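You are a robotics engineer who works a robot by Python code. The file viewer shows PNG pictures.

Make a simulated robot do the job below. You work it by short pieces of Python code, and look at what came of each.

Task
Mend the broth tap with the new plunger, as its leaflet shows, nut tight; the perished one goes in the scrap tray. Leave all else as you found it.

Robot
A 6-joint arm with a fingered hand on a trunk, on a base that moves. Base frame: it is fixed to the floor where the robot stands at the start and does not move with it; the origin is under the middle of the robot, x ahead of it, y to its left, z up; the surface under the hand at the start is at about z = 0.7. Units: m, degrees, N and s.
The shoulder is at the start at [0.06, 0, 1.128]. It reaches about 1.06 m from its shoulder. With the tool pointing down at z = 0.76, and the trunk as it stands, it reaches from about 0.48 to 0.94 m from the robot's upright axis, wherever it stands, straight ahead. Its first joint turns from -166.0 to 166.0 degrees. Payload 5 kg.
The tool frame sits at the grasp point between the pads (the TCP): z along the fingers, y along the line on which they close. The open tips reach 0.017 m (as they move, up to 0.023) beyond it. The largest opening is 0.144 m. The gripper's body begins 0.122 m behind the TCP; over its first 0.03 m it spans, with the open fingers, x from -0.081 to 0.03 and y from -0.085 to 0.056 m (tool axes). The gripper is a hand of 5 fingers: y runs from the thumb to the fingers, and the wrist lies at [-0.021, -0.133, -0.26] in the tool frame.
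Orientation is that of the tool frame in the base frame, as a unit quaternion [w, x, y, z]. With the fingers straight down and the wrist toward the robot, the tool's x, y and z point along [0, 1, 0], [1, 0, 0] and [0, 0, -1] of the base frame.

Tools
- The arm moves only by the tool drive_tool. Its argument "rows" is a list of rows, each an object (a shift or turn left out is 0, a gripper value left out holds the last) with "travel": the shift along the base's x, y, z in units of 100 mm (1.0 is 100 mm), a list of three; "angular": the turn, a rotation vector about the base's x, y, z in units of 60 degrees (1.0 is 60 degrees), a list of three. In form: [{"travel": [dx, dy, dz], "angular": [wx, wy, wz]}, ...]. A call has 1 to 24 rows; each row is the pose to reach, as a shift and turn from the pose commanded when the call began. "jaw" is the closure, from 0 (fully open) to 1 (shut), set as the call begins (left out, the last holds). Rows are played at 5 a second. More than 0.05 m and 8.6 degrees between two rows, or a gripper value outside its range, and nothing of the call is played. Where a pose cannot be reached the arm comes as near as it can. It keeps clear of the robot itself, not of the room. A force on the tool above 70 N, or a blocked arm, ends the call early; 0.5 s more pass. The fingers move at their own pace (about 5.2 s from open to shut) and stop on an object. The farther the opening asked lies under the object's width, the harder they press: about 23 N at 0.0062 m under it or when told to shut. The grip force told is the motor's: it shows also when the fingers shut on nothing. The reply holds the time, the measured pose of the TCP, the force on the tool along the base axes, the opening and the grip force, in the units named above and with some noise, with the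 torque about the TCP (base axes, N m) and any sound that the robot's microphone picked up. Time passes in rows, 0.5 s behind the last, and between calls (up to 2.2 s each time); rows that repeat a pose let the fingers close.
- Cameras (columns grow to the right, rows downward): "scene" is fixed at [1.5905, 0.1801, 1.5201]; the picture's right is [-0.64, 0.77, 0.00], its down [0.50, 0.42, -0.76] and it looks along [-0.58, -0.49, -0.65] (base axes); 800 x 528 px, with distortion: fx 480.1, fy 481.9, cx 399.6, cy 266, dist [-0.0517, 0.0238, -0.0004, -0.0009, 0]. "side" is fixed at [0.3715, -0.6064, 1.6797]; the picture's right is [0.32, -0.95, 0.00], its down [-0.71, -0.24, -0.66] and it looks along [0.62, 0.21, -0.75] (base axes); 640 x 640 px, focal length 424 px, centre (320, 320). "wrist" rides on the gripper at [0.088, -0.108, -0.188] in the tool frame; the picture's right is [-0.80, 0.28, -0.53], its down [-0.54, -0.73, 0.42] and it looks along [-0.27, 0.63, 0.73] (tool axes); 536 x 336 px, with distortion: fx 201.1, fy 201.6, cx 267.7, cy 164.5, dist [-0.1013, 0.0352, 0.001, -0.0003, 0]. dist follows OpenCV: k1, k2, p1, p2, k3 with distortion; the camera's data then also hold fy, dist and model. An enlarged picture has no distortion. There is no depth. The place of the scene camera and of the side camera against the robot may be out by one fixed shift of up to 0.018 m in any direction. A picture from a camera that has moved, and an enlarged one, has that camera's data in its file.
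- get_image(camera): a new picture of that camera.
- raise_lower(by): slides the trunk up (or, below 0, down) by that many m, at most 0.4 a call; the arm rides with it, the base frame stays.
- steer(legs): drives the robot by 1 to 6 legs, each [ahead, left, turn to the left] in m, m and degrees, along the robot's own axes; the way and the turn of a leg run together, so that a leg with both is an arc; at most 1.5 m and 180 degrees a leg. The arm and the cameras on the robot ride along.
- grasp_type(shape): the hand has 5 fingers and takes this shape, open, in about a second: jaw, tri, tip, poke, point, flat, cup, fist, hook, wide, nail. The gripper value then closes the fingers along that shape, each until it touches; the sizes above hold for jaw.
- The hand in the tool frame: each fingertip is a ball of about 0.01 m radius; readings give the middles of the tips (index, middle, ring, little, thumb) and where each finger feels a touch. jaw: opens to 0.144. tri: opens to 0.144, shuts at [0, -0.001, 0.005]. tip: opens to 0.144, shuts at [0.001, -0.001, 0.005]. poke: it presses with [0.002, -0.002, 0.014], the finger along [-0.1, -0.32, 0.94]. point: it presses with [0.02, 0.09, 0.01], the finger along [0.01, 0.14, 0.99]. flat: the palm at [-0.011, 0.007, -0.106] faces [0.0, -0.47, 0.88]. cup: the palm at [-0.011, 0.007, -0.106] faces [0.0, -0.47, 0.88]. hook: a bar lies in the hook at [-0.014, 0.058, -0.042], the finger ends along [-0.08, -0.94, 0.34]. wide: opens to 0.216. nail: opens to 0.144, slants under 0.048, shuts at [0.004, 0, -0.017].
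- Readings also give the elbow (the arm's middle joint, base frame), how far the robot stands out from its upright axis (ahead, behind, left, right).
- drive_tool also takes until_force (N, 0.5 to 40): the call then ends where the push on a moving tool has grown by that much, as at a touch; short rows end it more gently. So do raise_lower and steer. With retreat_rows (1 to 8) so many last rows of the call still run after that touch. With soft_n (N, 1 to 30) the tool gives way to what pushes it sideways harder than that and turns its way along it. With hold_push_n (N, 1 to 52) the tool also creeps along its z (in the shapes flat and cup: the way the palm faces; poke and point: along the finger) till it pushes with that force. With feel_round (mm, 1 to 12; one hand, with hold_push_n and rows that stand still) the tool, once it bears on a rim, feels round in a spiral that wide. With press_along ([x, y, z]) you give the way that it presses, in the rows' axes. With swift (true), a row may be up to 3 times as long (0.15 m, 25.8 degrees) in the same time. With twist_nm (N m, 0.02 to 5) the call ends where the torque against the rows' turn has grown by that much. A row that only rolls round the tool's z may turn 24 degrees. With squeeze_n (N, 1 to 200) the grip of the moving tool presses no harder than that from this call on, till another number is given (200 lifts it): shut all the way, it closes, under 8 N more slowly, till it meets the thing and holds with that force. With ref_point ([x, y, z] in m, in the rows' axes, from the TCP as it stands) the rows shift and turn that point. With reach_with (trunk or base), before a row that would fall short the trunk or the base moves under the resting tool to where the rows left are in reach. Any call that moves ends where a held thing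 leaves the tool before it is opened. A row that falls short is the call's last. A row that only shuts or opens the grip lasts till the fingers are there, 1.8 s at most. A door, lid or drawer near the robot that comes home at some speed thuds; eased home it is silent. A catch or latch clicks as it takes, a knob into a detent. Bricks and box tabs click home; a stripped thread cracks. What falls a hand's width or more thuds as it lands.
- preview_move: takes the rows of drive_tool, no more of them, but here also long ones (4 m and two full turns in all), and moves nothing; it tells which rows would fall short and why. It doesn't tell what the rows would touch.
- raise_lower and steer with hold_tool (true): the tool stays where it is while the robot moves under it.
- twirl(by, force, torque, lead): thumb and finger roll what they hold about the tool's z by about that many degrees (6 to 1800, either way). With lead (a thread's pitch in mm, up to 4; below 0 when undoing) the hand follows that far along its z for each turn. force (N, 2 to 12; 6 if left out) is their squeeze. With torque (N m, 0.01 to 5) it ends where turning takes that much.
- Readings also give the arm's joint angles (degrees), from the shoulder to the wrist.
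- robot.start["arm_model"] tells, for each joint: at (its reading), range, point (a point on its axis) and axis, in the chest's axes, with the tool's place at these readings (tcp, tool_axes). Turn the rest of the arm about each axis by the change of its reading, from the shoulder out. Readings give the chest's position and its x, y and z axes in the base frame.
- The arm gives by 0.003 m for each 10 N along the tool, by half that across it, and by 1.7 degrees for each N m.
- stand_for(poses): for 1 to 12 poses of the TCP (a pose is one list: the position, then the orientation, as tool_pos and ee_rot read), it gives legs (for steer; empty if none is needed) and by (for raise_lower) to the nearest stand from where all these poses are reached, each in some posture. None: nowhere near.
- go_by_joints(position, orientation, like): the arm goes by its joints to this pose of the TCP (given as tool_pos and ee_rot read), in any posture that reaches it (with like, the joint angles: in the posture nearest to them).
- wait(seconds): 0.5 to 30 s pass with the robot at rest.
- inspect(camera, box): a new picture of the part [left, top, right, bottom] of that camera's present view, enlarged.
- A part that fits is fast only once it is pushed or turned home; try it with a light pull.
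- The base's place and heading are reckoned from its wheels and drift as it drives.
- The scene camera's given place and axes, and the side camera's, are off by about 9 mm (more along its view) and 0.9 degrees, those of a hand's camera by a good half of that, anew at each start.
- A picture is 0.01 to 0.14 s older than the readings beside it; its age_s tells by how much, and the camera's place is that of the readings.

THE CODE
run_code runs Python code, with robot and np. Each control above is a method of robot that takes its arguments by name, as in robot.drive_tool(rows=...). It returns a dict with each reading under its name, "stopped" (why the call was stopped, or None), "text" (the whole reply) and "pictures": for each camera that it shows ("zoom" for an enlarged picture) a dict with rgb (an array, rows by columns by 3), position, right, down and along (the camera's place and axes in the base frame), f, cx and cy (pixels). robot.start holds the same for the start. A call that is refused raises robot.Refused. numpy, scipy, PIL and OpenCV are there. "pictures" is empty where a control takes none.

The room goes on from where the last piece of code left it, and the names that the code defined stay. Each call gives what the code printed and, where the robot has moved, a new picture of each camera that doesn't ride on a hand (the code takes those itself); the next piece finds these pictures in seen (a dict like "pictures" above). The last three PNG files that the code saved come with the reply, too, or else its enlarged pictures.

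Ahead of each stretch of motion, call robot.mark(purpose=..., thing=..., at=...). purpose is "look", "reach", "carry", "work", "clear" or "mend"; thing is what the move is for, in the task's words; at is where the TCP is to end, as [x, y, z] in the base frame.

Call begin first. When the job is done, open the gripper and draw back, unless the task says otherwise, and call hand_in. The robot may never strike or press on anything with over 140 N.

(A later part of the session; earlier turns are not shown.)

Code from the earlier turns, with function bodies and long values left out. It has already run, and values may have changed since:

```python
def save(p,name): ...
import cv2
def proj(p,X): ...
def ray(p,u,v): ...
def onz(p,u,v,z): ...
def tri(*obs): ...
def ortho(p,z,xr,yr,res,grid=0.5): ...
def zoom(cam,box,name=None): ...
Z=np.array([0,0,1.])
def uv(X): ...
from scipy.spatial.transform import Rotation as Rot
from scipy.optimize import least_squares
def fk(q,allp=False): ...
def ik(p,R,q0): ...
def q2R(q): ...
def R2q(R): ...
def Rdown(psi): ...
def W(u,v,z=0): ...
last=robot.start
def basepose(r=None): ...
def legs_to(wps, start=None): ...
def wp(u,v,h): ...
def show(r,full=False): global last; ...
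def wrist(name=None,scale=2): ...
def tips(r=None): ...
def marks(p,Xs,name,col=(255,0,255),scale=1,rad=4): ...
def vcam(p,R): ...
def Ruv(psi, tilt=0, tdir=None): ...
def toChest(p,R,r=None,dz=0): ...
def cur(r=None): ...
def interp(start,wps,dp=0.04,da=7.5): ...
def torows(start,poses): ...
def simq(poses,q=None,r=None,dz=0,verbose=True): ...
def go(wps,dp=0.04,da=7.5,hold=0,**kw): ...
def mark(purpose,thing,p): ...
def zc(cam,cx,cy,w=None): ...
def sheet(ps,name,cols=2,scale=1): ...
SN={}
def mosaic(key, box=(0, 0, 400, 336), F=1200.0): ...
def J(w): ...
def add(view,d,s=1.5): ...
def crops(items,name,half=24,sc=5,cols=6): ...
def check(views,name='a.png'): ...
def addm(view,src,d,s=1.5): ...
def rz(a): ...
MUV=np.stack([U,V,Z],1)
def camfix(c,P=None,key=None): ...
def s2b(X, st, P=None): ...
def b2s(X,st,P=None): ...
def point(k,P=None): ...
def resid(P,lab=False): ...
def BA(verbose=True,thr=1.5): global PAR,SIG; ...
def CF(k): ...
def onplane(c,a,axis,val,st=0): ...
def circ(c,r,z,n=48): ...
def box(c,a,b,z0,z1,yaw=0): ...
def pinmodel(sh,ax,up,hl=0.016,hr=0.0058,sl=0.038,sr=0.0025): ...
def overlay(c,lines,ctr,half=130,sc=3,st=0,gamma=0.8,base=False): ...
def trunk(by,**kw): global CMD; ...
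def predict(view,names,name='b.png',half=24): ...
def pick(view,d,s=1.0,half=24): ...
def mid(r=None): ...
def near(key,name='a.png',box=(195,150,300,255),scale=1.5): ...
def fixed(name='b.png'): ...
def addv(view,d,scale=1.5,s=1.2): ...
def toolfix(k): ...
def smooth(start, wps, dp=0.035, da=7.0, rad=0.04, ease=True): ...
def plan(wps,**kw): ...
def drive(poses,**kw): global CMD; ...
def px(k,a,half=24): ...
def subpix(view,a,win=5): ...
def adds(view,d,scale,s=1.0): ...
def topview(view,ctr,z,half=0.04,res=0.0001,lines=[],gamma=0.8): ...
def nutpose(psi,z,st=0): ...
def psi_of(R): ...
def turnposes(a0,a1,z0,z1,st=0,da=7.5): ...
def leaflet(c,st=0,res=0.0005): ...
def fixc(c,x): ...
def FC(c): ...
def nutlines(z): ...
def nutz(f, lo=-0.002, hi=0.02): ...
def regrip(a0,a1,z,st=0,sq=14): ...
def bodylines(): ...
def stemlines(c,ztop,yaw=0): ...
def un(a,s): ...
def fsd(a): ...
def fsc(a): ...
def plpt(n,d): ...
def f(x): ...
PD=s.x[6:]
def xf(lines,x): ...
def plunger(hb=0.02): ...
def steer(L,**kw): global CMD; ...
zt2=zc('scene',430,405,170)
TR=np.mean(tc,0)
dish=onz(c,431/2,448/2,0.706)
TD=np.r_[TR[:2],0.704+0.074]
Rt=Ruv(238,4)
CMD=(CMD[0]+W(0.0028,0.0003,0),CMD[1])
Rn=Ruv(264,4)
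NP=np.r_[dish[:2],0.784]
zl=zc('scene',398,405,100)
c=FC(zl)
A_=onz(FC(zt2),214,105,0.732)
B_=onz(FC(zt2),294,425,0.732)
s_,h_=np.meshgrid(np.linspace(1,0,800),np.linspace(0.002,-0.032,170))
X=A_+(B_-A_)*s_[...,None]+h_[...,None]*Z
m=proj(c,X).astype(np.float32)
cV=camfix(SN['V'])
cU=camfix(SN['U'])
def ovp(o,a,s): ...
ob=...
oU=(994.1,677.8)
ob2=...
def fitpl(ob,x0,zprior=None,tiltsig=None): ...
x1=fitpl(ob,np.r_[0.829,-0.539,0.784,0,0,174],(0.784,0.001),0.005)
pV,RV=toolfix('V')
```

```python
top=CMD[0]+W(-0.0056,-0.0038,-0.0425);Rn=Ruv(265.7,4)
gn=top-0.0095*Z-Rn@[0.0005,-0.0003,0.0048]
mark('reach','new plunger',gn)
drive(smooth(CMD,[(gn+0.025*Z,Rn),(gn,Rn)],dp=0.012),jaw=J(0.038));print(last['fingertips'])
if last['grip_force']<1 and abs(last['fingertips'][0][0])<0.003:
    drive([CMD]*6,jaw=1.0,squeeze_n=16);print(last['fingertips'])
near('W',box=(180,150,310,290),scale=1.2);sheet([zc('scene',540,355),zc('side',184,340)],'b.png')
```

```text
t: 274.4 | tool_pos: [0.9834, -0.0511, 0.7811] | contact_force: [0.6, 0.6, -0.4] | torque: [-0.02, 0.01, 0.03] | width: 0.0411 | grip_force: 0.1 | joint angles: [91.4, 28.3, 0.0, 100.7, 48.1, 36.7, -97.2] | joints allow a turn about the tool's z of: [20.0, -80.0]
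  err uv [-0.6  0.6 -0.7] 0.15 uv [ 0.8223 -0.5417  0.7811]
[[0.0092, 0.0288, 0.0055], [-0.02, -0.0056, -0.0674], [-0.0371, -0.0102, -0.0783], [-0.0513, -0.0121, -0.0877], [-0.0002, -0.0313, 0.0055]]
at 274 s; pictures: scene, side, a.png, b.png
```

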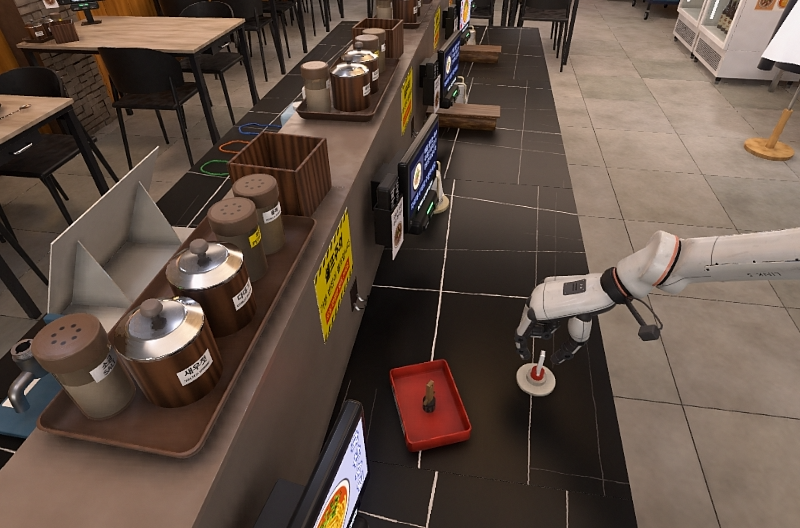

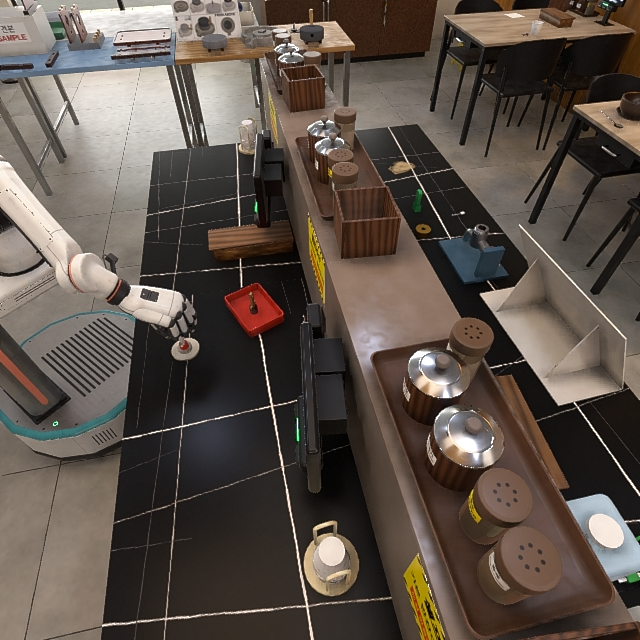

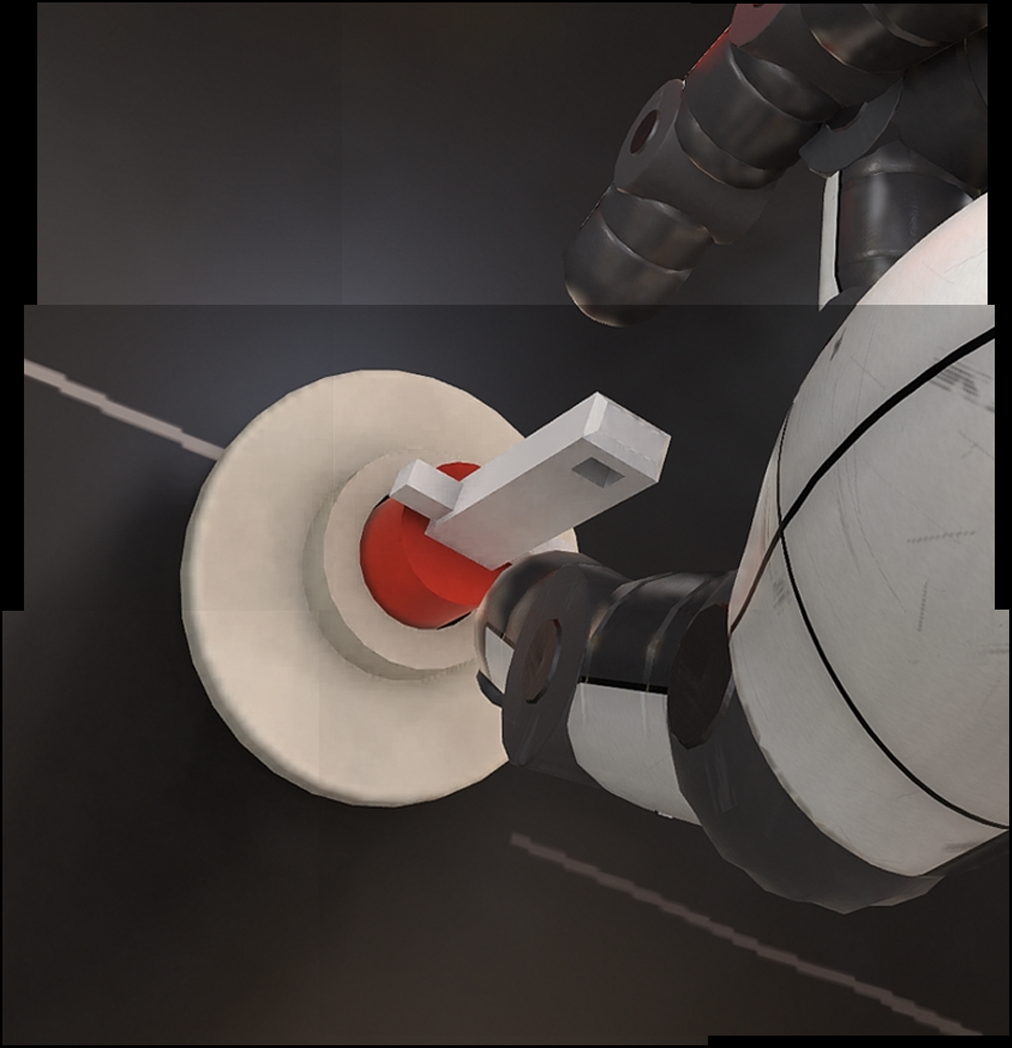

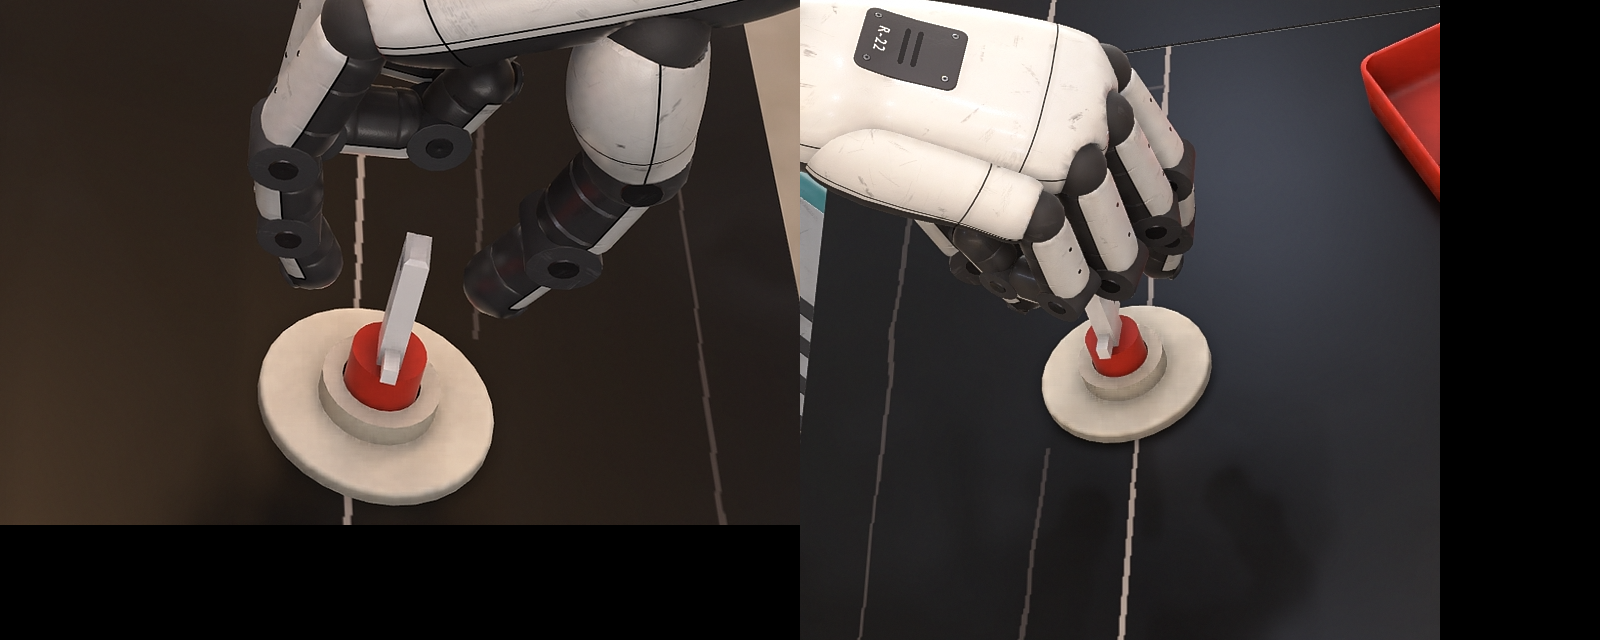

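```python
cW=camfix(SN['W'])
obW=[(cW,'ltmp',un((417,459),1.2)),(cW,'ltmm',un((405,487),1.2)),(cW,'stmp',un((597,391),1.2)),(cW,'stpp',un((672,436),1.2)),(cW,'stmm',un((583,438),1.2)),(cW,'stpm',un((658,481),1.2)),(cW,'sbmm',un((424,532),1.2)),(cW,'sbpm',un((491,569),1.2)),(cW,'lbmm',un((387,498),1.2))]
x3=fitpl(obW,x1,(0.786,0.001),0.005);x4=fitpl(ob+ob2+obW,x1,None,0.005)
pW,RW=toolfix('W');print(pW@MUV,CMD[0]@MUV,'stem top in tool',RW.T@(s2b(x3[:3],0)-pW))
mark('mend','new plunger',CMD[0])
drive([CMD]*3,jaw=J(0.066));print(last['fingertips'])
```

```text
[ 0.8247 -0.5394  0.7871] [ 0.11 -0.28] 176.9 [-0.6  0.1  0.1 -0.7 -0.1  1.1 -1.2 -0.3 -0.2 -0.1 -0.1 -0.2  0.6  1.   0.5 -0.   1.  -0.7  1.1  0.4 -1. ]
[ 0.8258 -0.5381  0.7892] [-0.15 -0.02] 176.49 [-1.  -0.4 -0.8  0.4  0.3 -0.3  0.3 -2.   0.   0.3 -0.6  1.3  1.5  0.  -0.4 -1.4  1.  -0.8  0.8 -0.   1.4 -0.7  1.8 -1.6 -1.1 -0.1 -0.6 -0.9 -0.3  0.9 -0.9
  0.1 -0.8  0.  -0.2  0.4  0.1  1.2  0.3  0.6  0.4 -0.8 -0.5 -0.1]
[ 0.82306614 -0.54090719  0.78382151] [ 0.82295211 -0.54230447  0.78180923] stem top in tool [ 0.00153388 -0.00141035 -0.00341136]
t: 275.6 | tool_pos: [0.9833, -0.051, 0.7814] | contact_force: [0.6, -0.4, 0.4] | mean force: [-0.25, 0.28, 0.08] | torque: [-0.01, 0.0, 0.03] | width: 0.0684 | grip_force: 0.2 | joint angles: [91.4, 28.2, 0.0, 100.7, 48.2, 36.7, -97.2] | joints allow a turn about the tool's z of: [20.0, -80.0]
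  err uv [-0.7  0.7 -0.4] 0.09 uv [ 0.8223 -0.5416  0.7814]
[[0.0062, 0.0438, 0.007], [-0.02, -0.0056, -0.0674], [-0.0371, -0.0102, -0.0783], [-0.0513, -0.0121, -0.0877], [0.0005, -0.0452, 0.005]]
at 276 s; pictures: scene, side
```

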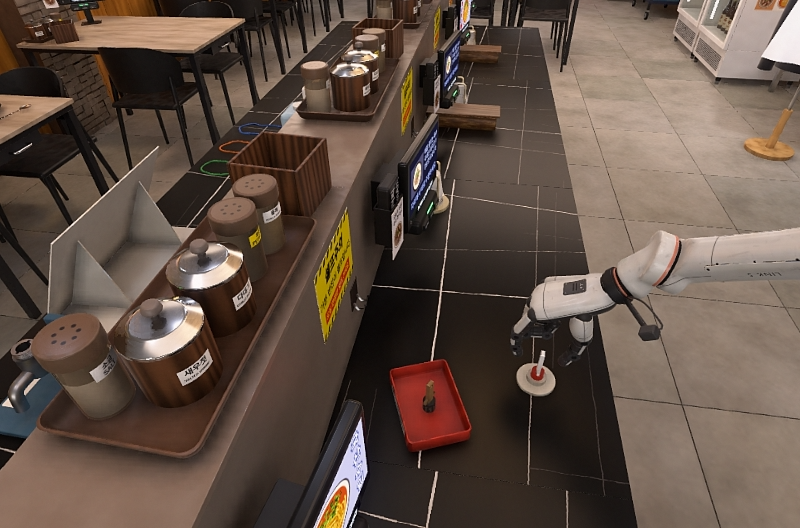

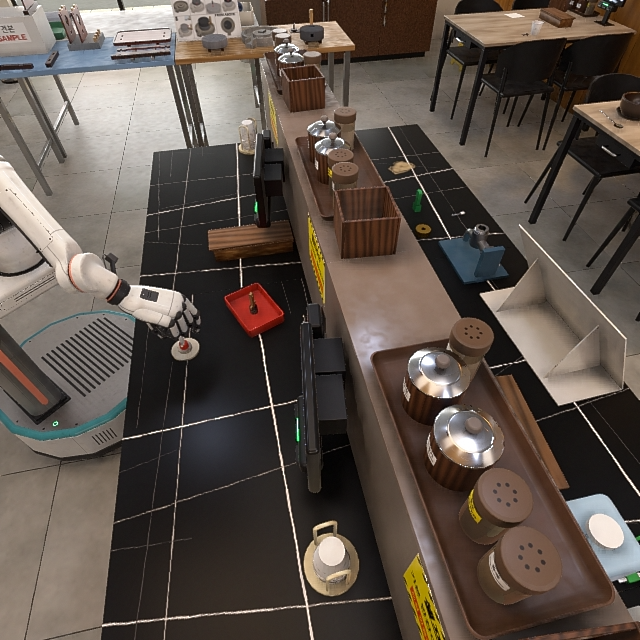

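```python
for k in SN: print(k,SN[k]['ft'][[0,1,2,4]].ravel())
print(last['text'])
near('X',box=(230,90,400,260),scale=1.0);sheet([zc('scene',535,325,90),zc('side',178,318,70)],'b.png')
```

```text
A [ 0.0092  0.0809  0.0052 -0.0161  0.0817  0.0067 -0.0387  0.0835  0.     -0.0001 -0.083   0.0035]
A2 [ 0.0092  0.0809  0.0052 -0.0161  0.0817  0.0067 -0.0387  0.0835  0.     -0.0001 -0.083   0.0035]
B [ 0.0051  0.0218 -0.0163 -0.0124 -0.0051 -0.0669 -0.0358 -0.0103 -0.0777  0.0025 -0.0233 -0.0175]
B2 [ 0.0051  0.0218 -0.0163 -0.0124 -0.0051 -0.0669 -0.0358 -0.0103 -0.0777  0.0025 -0.0233 -0.0175]
C [ 0.0051  0.0218 -0.0163 -0.0124 -0.0051 -0.0669 -0.0358 -0.0103 -0.0777  0.0025 -0.0233 -0.0175]
D [ 0.0038  0.0204 -0.0163 -0.012  -0.0064 -0.0668 -0.035  -0.01   -0.0775  0.0024 -0.0194 -0.019 ]
E [ 0.0045  0.0125 -0.016  -0.0124 -0.0045 -0.0822 -0.0359 -0.0073 -0.0912  0.0028 -0.0142 -0.0184]
F [ 0.0045  0.0125 -0.016  -0.0118 -0.0037 -0.0843 -0.0361 -0.0059 -0.0927  0.0041 -0.0133 -0.0194]
G [ 0.0045  0.0125 -0.016  -0.0118 -0.0037 -0.0843 -0.0361 -0.0059 -0.0927  0.0041 -0.0133 -0.0194]
H [ 0.0036  0.0223 -0.0155 -0.0119 -0.0046 -0.0671 -0.0355 -0.01   -0.0793  0.0029 -0.024  -0.0184]
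I [-0.0005  0.0279  0.0046 -0.0119 -0.0046 -0.0671 -0.0349 -0.0104 -0.0785  0.0002 -0.0291  0.0036]
J [ 0.0004  0.0133  0.006  -0.0116 -0.0039 -0.0819 -0.0361 -0.0082 -0.0923  0.     -0.0162  0.0043]
K [ 0.0004  0.0133  0.006  -0.0119 -0.0034 -0.0828 -0.035  -0.0056 -0.0927  0.0013 -0.016   0.0047]
L [ 0.0008  0.0123  0.0059 -0.0119 -0.0034 -0.0828 -0.035  -0.0056 -0.0927  0.0013 -0.016   0.0047]
M [ 0.0003  0.0483  0.0066 -0.0132 -0.0051 -0.067  -0.0341 -0.0106 -0.0792  0.0002 -0.0494  0.004 ]
N [-0.0017  0.0325  0.0056 -0.0117 -0.0031 -0.0826 -0.0357 -0.0061 -0.0928  0.004  -0.0358  0.0041]
N2 [-0.0004  0.0324  0.0054 -0.0117 -0.0031 -0.0826 -0.0357 -0.0061 -0.0928 -0.0013 -0.0362  0.0044]
N3 [-0.0008  0.0396  0.0056 -0.0129 -0.0064 -0.068  -0.0345 -0.01   -0.0826  0.0001 -0.0418  0.0041]
O [ 0.0014  0.0343  0.0057 -0.0122 -0.0028 -0.0826 -0.0356 -0.0068 -0.0932  0.0003 -0.0359  0.0042]
P [-0.0002  0.0321  0.0058 -0.0115 -0.0039 -0.0827 -0.036  -0.0059 -0.0927 -0.0003 -0.0356  0.0041]
Q [-0.0002  0.0321  0.0058 -0.0115 -0.0039 -0.0827 -0.036  -0.0059 -0.0927  0.001  -0.0357  0.0046]
R [ 0.0062  0.0231  0.0058 -0.0161 -0.0052 -0.0663 -0.0348 -0.0095 -0.0785  0.0003 -0.025   0.0033]
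S [ 0.0015  0.0115  0.0057 -0.0132 -0.0059 -0.0705 -0.0363 -0.01   -0.0814 -0.0002 -0.0104  0.0042]
T [ 0.0042  0.0114  0.0053 -0.012  -0.0039 -0.0828 -0.0366 -0.0074 -0.0921  0.0014 -0.0111  0.0041]
S2 [ 0.0042  0.0114  0.0053 -0.0125 -0.0036 -0.0826 -0.0363 -0.0053 -0.0926 -0.0001 -0.0112  0.0031]
U [ 0.0016  0.0117  0.0052 -0.0125 -0.0036 -0.0826 -0.0363 -0.0053 -0.0926 -0.0014 -0.0111  0.0029]
V [ 0.0077  0.0222  0.006  -0.0185 -0.0047 -0.0662 -0.0356 -0.0101 -0.0778  0.0003 -0.0255  0.0045]
W [ 0.0092  0.0288  0.0055 -0.02   -0.0056 -0.0674 -0.0371 -0.0102 -0.0783 -0.0002 -0.0313  0.0055]
t: 275.6
tool_pos: [0.9833, -0.051, 0.7814]
ee_rot: [0.034, 0.974, 0.225, 0.008]
contact_force: [0.6, -0.4, 0.4]
mean force: [-0.25, 0.28, 0.08]
torque: [-0.01, 0.0, 0.03]
width: 0.0684
grip_force: 0.2
shape: tip
fingertips: [[0.0062, 0.0438, 0.007], [-0.02, -0.0056, -0.0674], [-0.0371, -0.0102, -0.0783], [-0.0513, -0.0121, -0.0877], [0.0005, -0.0452, 0.005]]
joint angles: [91.4, 28.2, 0.0, 100.7, 48.2, 36.7, -97.2]
elbow: [0.9967, 0.409, 1.2597]
joints allow a turn about the tool's z of: [20.0, -80.0]
trunk travel left (down, up): [-0.377, 0.213]
robot x, y, heading: [0.9906, 0.6124, -14.9]
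stands out: [0.319, 0.319, 0.319, 0.723]
chest position: [0.9934, 0.6122, 0.9675]
chest axes: [[0.9662, -0.2579, 0.0004], [0.2579, 0.9662, 0.0013], [-0.0007, -0.0012, 1.0]]
at 276 s; pictures: a.png, b.png
```

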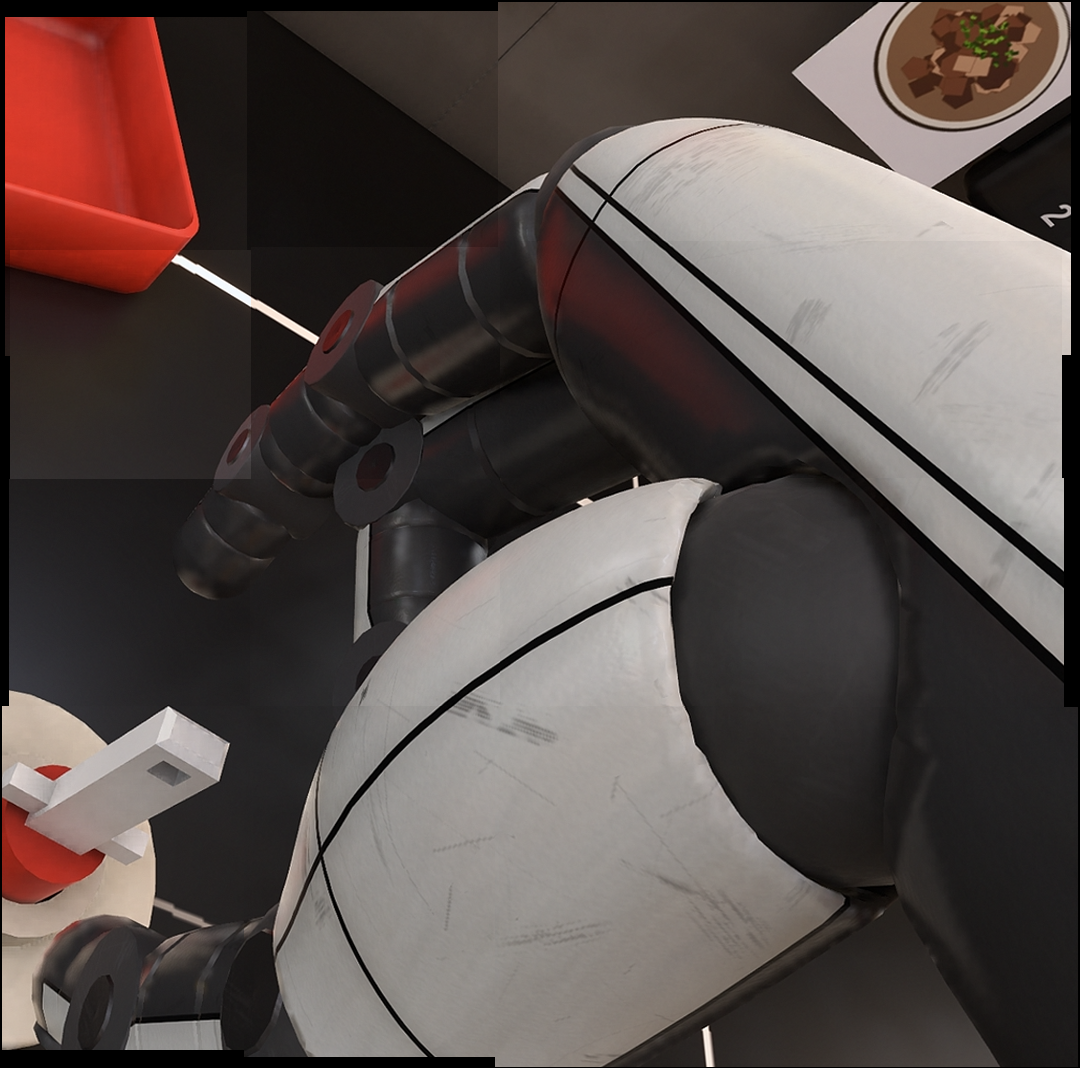

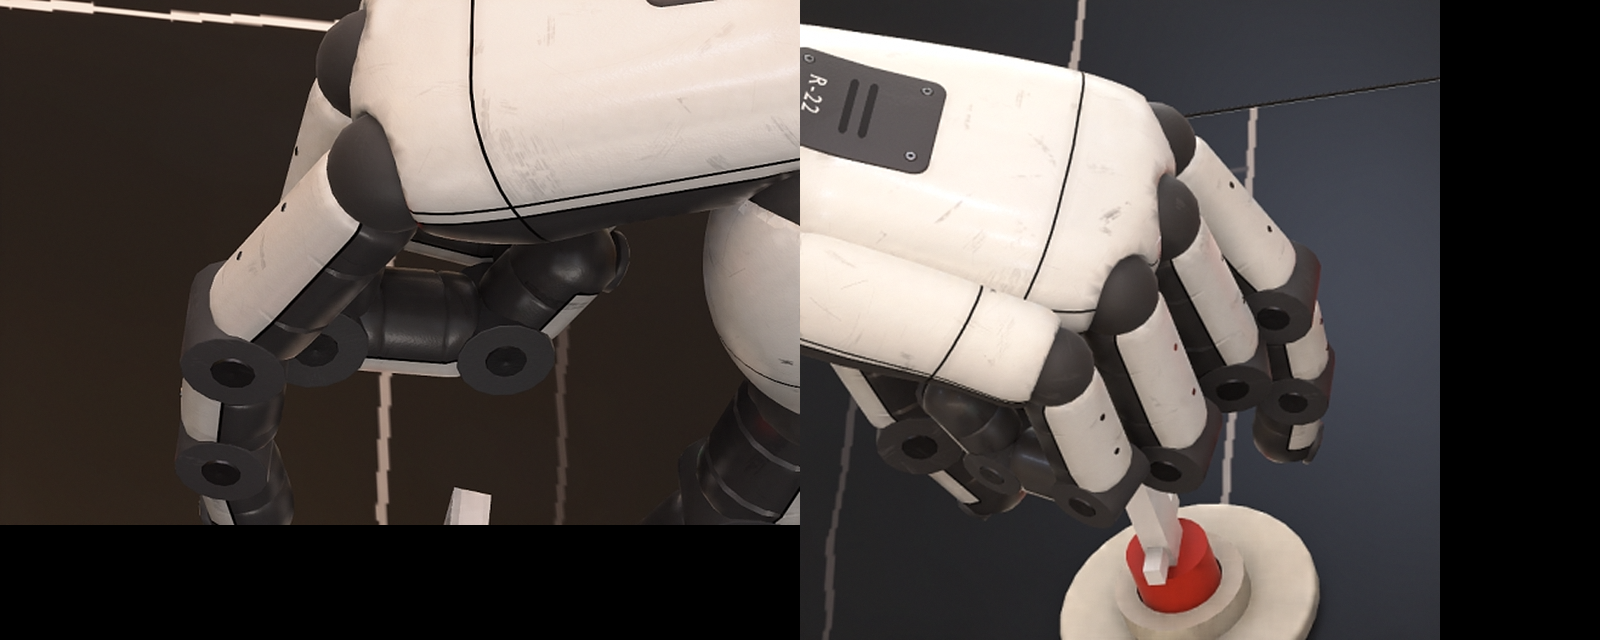

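```python
show(robot.grasp_type(shape='tip'));print(last['fingertips'])
Rn=Ruv(266.3,4);gn=CMD[0]+W(0.0011,0.001,-0.0008)
mark('reach','new plunger',gn)
if abs(last['fingertips'][0][0])<0.0035:
    drive([(gn,Rn)]*10,jaw=J(0.04));print(last['fingertips'])
    if last['grip_force']<1 and abs(last['fingertips'][0][0])<0.003:
        drive([CMD]*6,jaw=1.0,squeeze_n=16);print(last['fingertips'])
near('Y',box=(180,150,310,290),scale=1.2);sheet([zc('scene',540,355),zc('side',184,340)],'b.png')
```

```text
t: 276.6 | tool_pos: [0.9833, -0.051, 0.7814] | contact_force: [0.0, -0.1, 0.9] | torque: [0.03, 0.02, -0.06] | width: 0.1306 | grip_force: 0.0 | joint angles: [91.4, 28.2, 0.0, 100.7, 48.2, 36.7, -97.2]
[[0.0044, 0.0752, 0.0055], [-0.0192, -0.0059, -0.0667], [-0.0374, -0.0105, -0.0778], [-0.0521, -0.0121, -0.0888], [0.0003, -0.0782, 0.0036]]
at 283 s; pictures: scene, side, a.png, b.png
```

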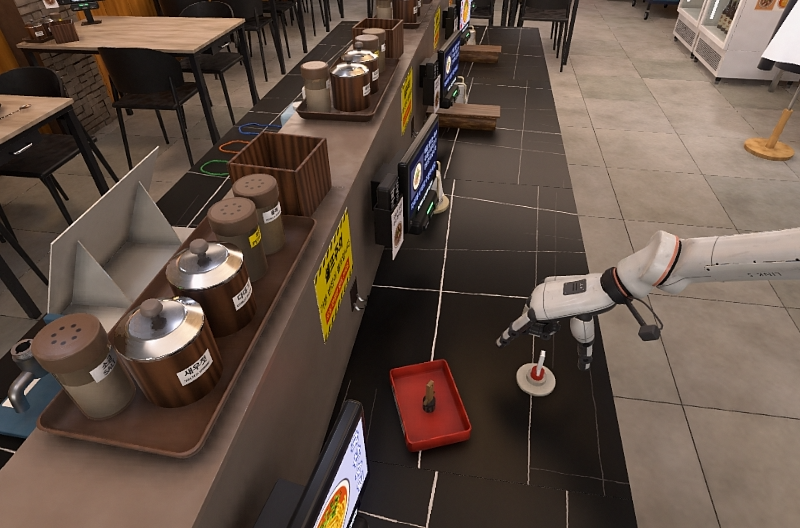

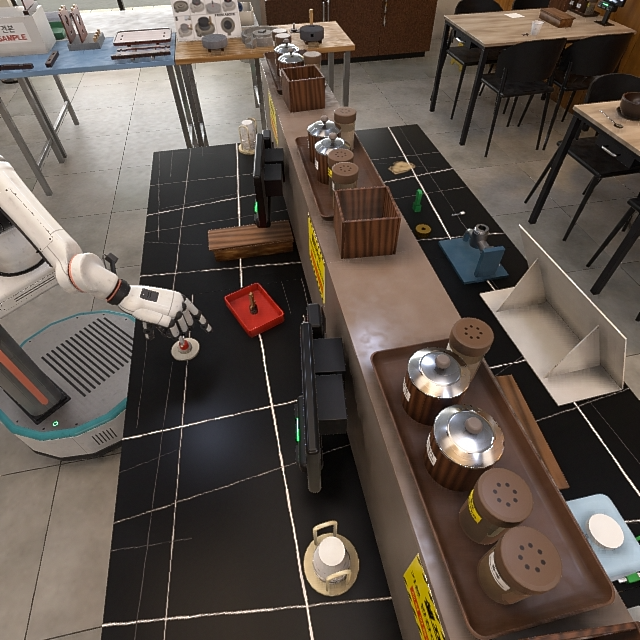

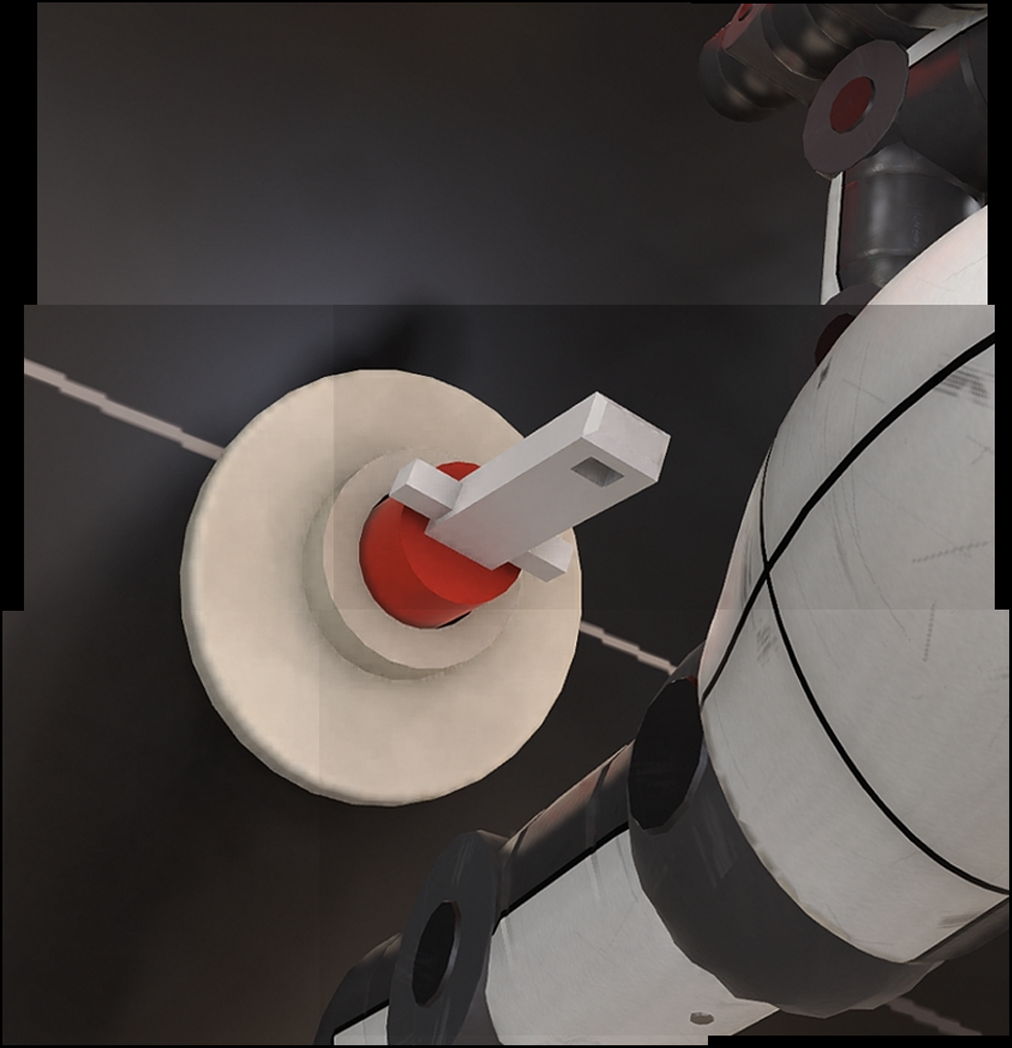

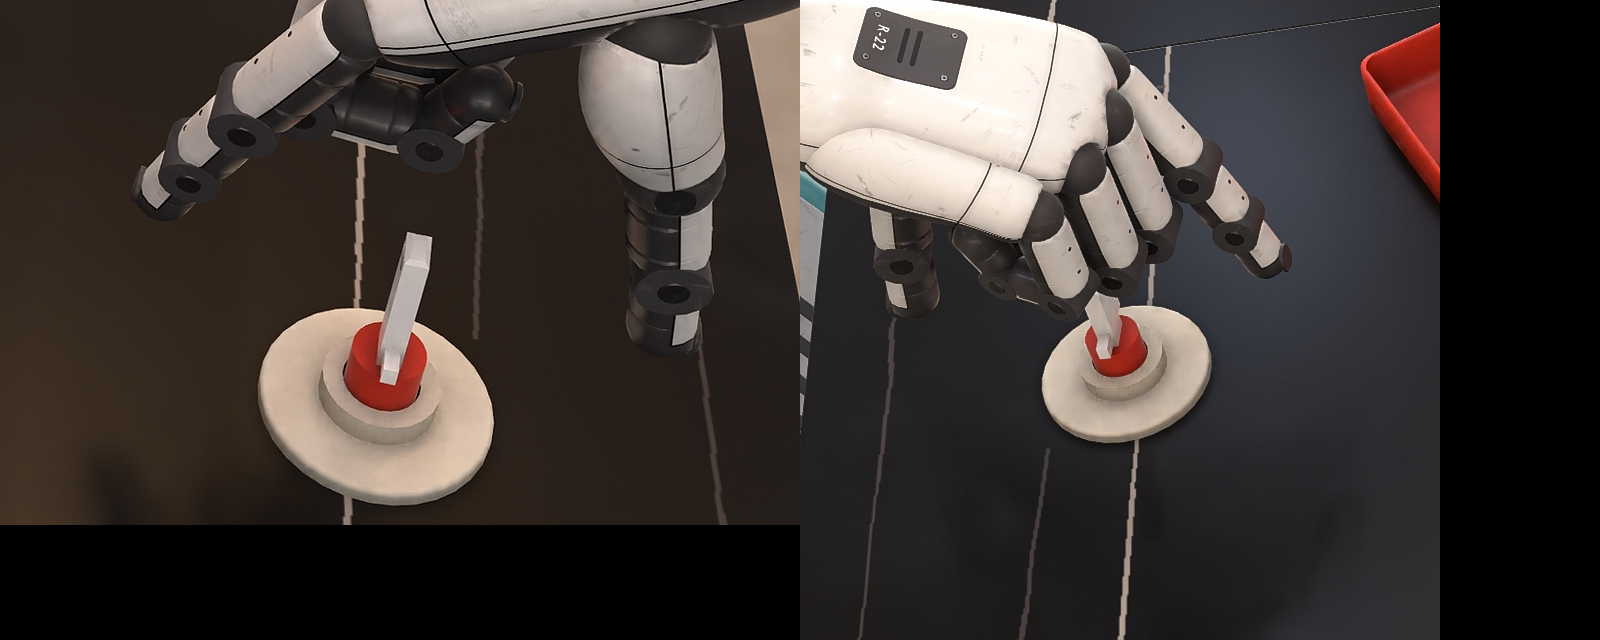

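```python
near('Y2',None,box=(240,120,340,230))
def atpp(c,dx,dy,half=170,sc=1.3):
    M=np.array([[sc,0,half*sc-sc*(c['cx']+dx)],[0,sc,half*sc-sc*(c['cy']+dy)]],float);n=int(2*half*sc)
    im=cv2.warpAffine(c['rgb'],M,(n,n),flags=cv2.INTER_CUBIC);im=np.ascontiguousarray((255*(im/255.)**0.55).astype(np.uint8))
    for k in range(0,n,n//4): cv2.line(im,(k,0),(k,n),(0,255,0),1);cv2.line(im,(0,k),(n,k),(0,255,0),1)
    return im
sheet([atpp(SN[k],130,170) for k in ('I','M','R','W','X','Y2')],'a.png',3)
```

```text
at 289 s; pictures: a.png
```

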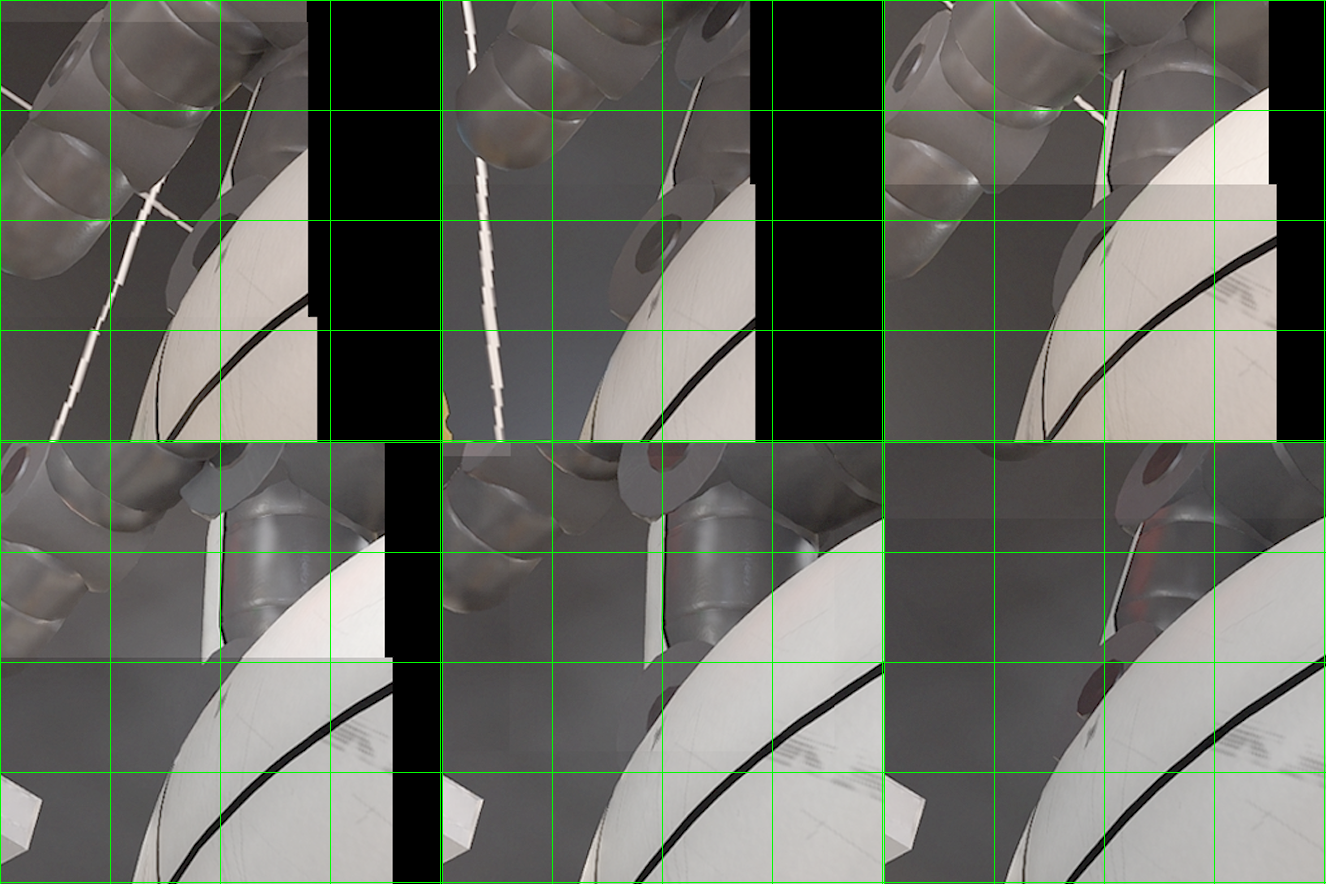

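```python
drive([(gn,Rn)]*20,jaw=1.0,squeeze_n=16);print(last['fingertips'])
if last['grip_force']<5: drive([CMD]*4);print(last['fingertips'])
near('Y',box=(180,150,310,290),scale=1.2);sheet([zc('scene',540,355),zc('side',184,340)],'b.png')
```

```text
t: 295.6 | tool_pos: [0.9827, -0.0512, 0.7794] | contact_force: [0.6, 0.0, 0.5] | mean force: [-0.13, 0.02, 0.05] | torque: [-0.01, -0.02, -0.03] | width: 0.0 | grip_force: 8.0 | touch: [[0.0024, -0.0004, 0.0057], -, -, -, [0.001, -0.0082, 0.0044]] | joint angles: [91.5, 28.4, 0.0, 100.8, 48.3, 37.1, -98.1] | joints allow a turn about the tool's z of: [20.0, -80.0]
  err uv [-2.4 -0.1 -1.6] 0.24 uv [ 0.8217 -0.5414  0.7794]
[[0.0026, 0.0078, 0.0072], [-0.0118, -0.0065, -0.0668], [-0.0374, -0.0105, -0.0778], [-0.0521, -0.0121, -0.0888], [0.0002, -0.0179, 0.0049]]
at 296 s; pictures: scene, side, a.png, b.png
```

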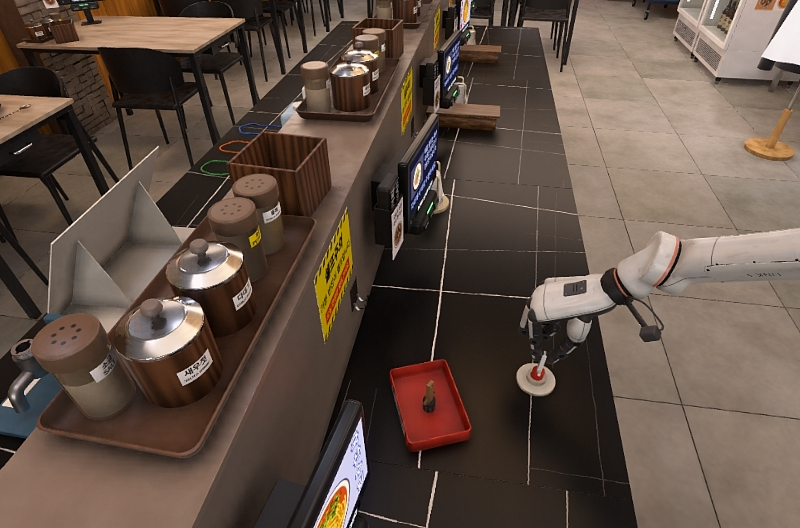

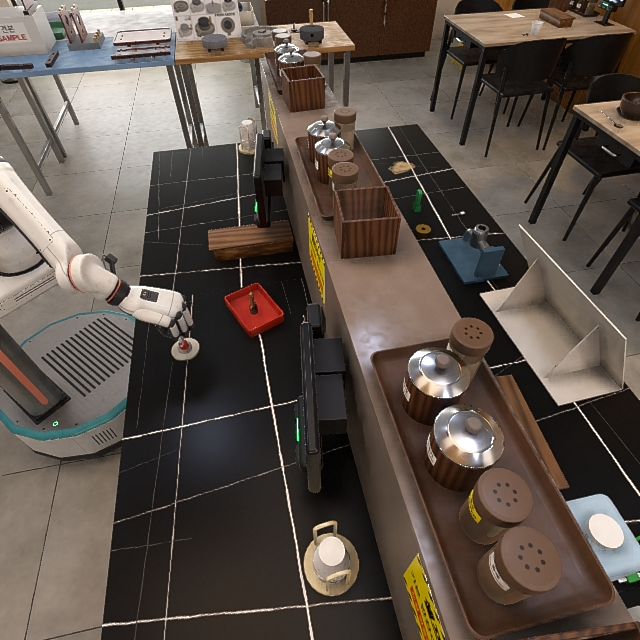

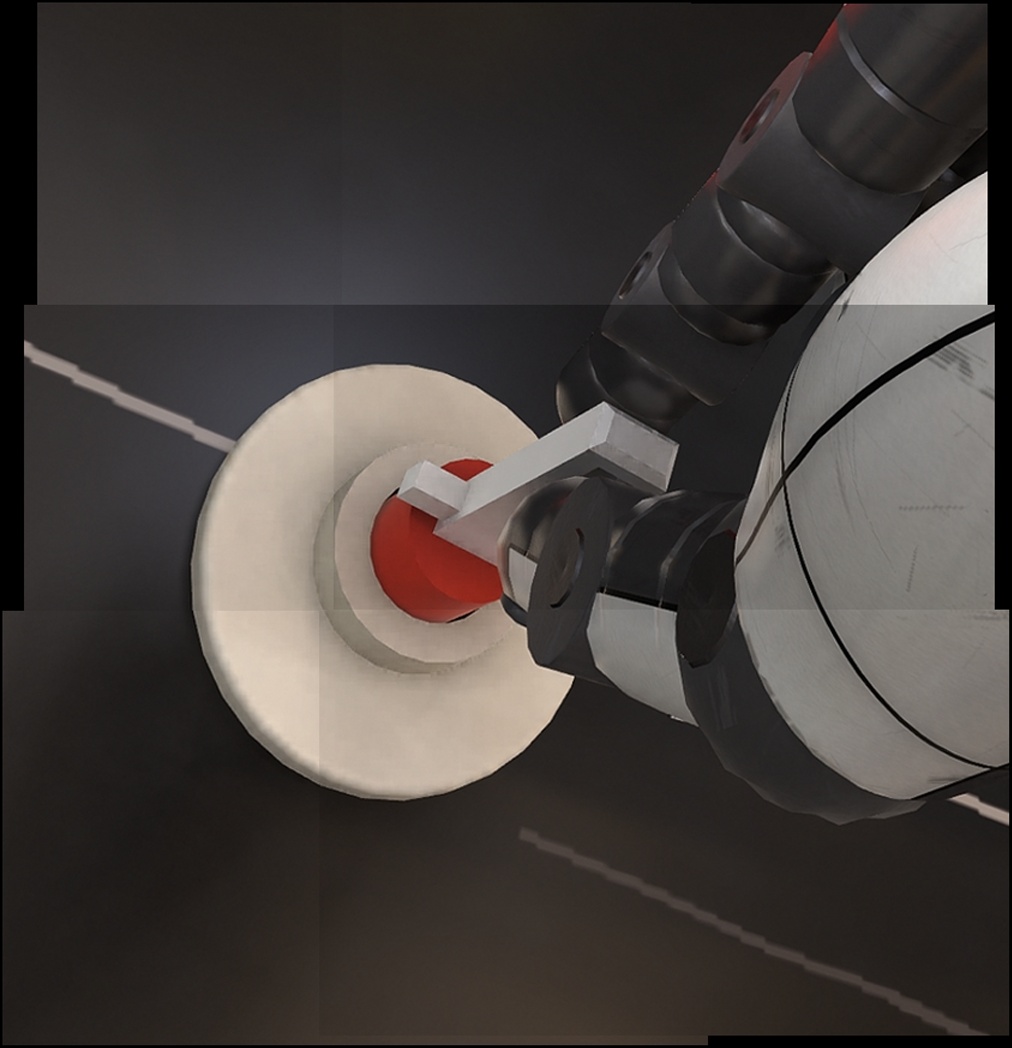

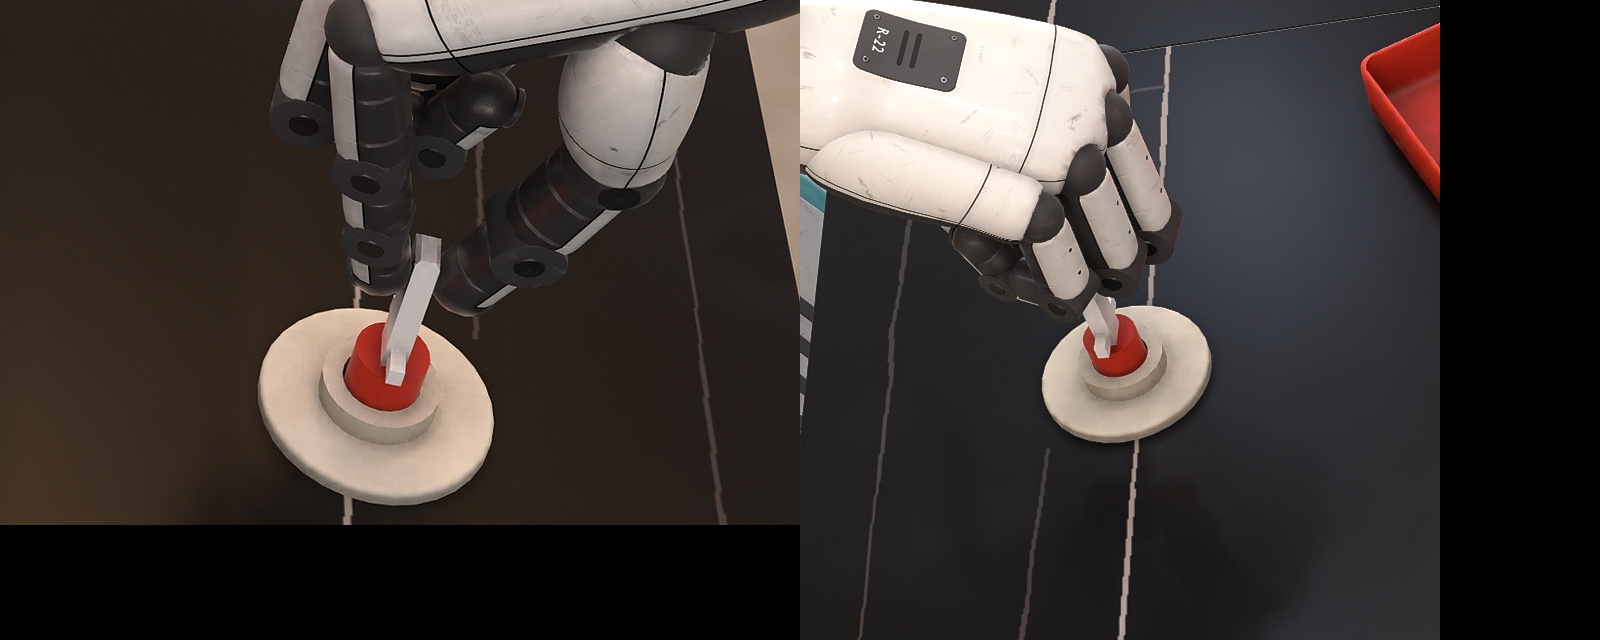

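```python
drive([CMD]*3);print(last['fingertips'])
near('Y',box=(180,150,310,290),scale=1.2);sheet([zc('scene',540,355),zc('side',184,340)],'b.png')
```

```text
t: 296.7 | tool_pos: [0.9827, -0.0513, 0.7794] | contact_force: [1.2, -0.5, -0.1] | mean force: [0.07, -0.35, 0.01] | torque: [-0.02, 0.0, -0.01] | width: 0.0 | grip_force: 16.4 | touch: [[0.0044, -0.0018, 0.0058], -, -, -, [0.002, -0.0106, 0.0051]] | joint angles: [91.5, 28.3, 0.0, 100.8, 48.4, 37.0, -98.2] | joints allow a turn about the tool's z of: [20.0, -80.0]
  err uv [-2.4 -0.2 -1.6] 0.27 uv [ 0.8216 -0.5415  0.7794]
[[0.0068, 0.0038, 0.0062], [-0.0119, -0.0049, -0.0808], [-0.0346, -0.0095, -0.0908], [-0.0519, -0.0089, -0.0987], [-0.0008, -0.0182, 0.0037]]
at 297 s; pictures: scene, side, a.png, b.png
```

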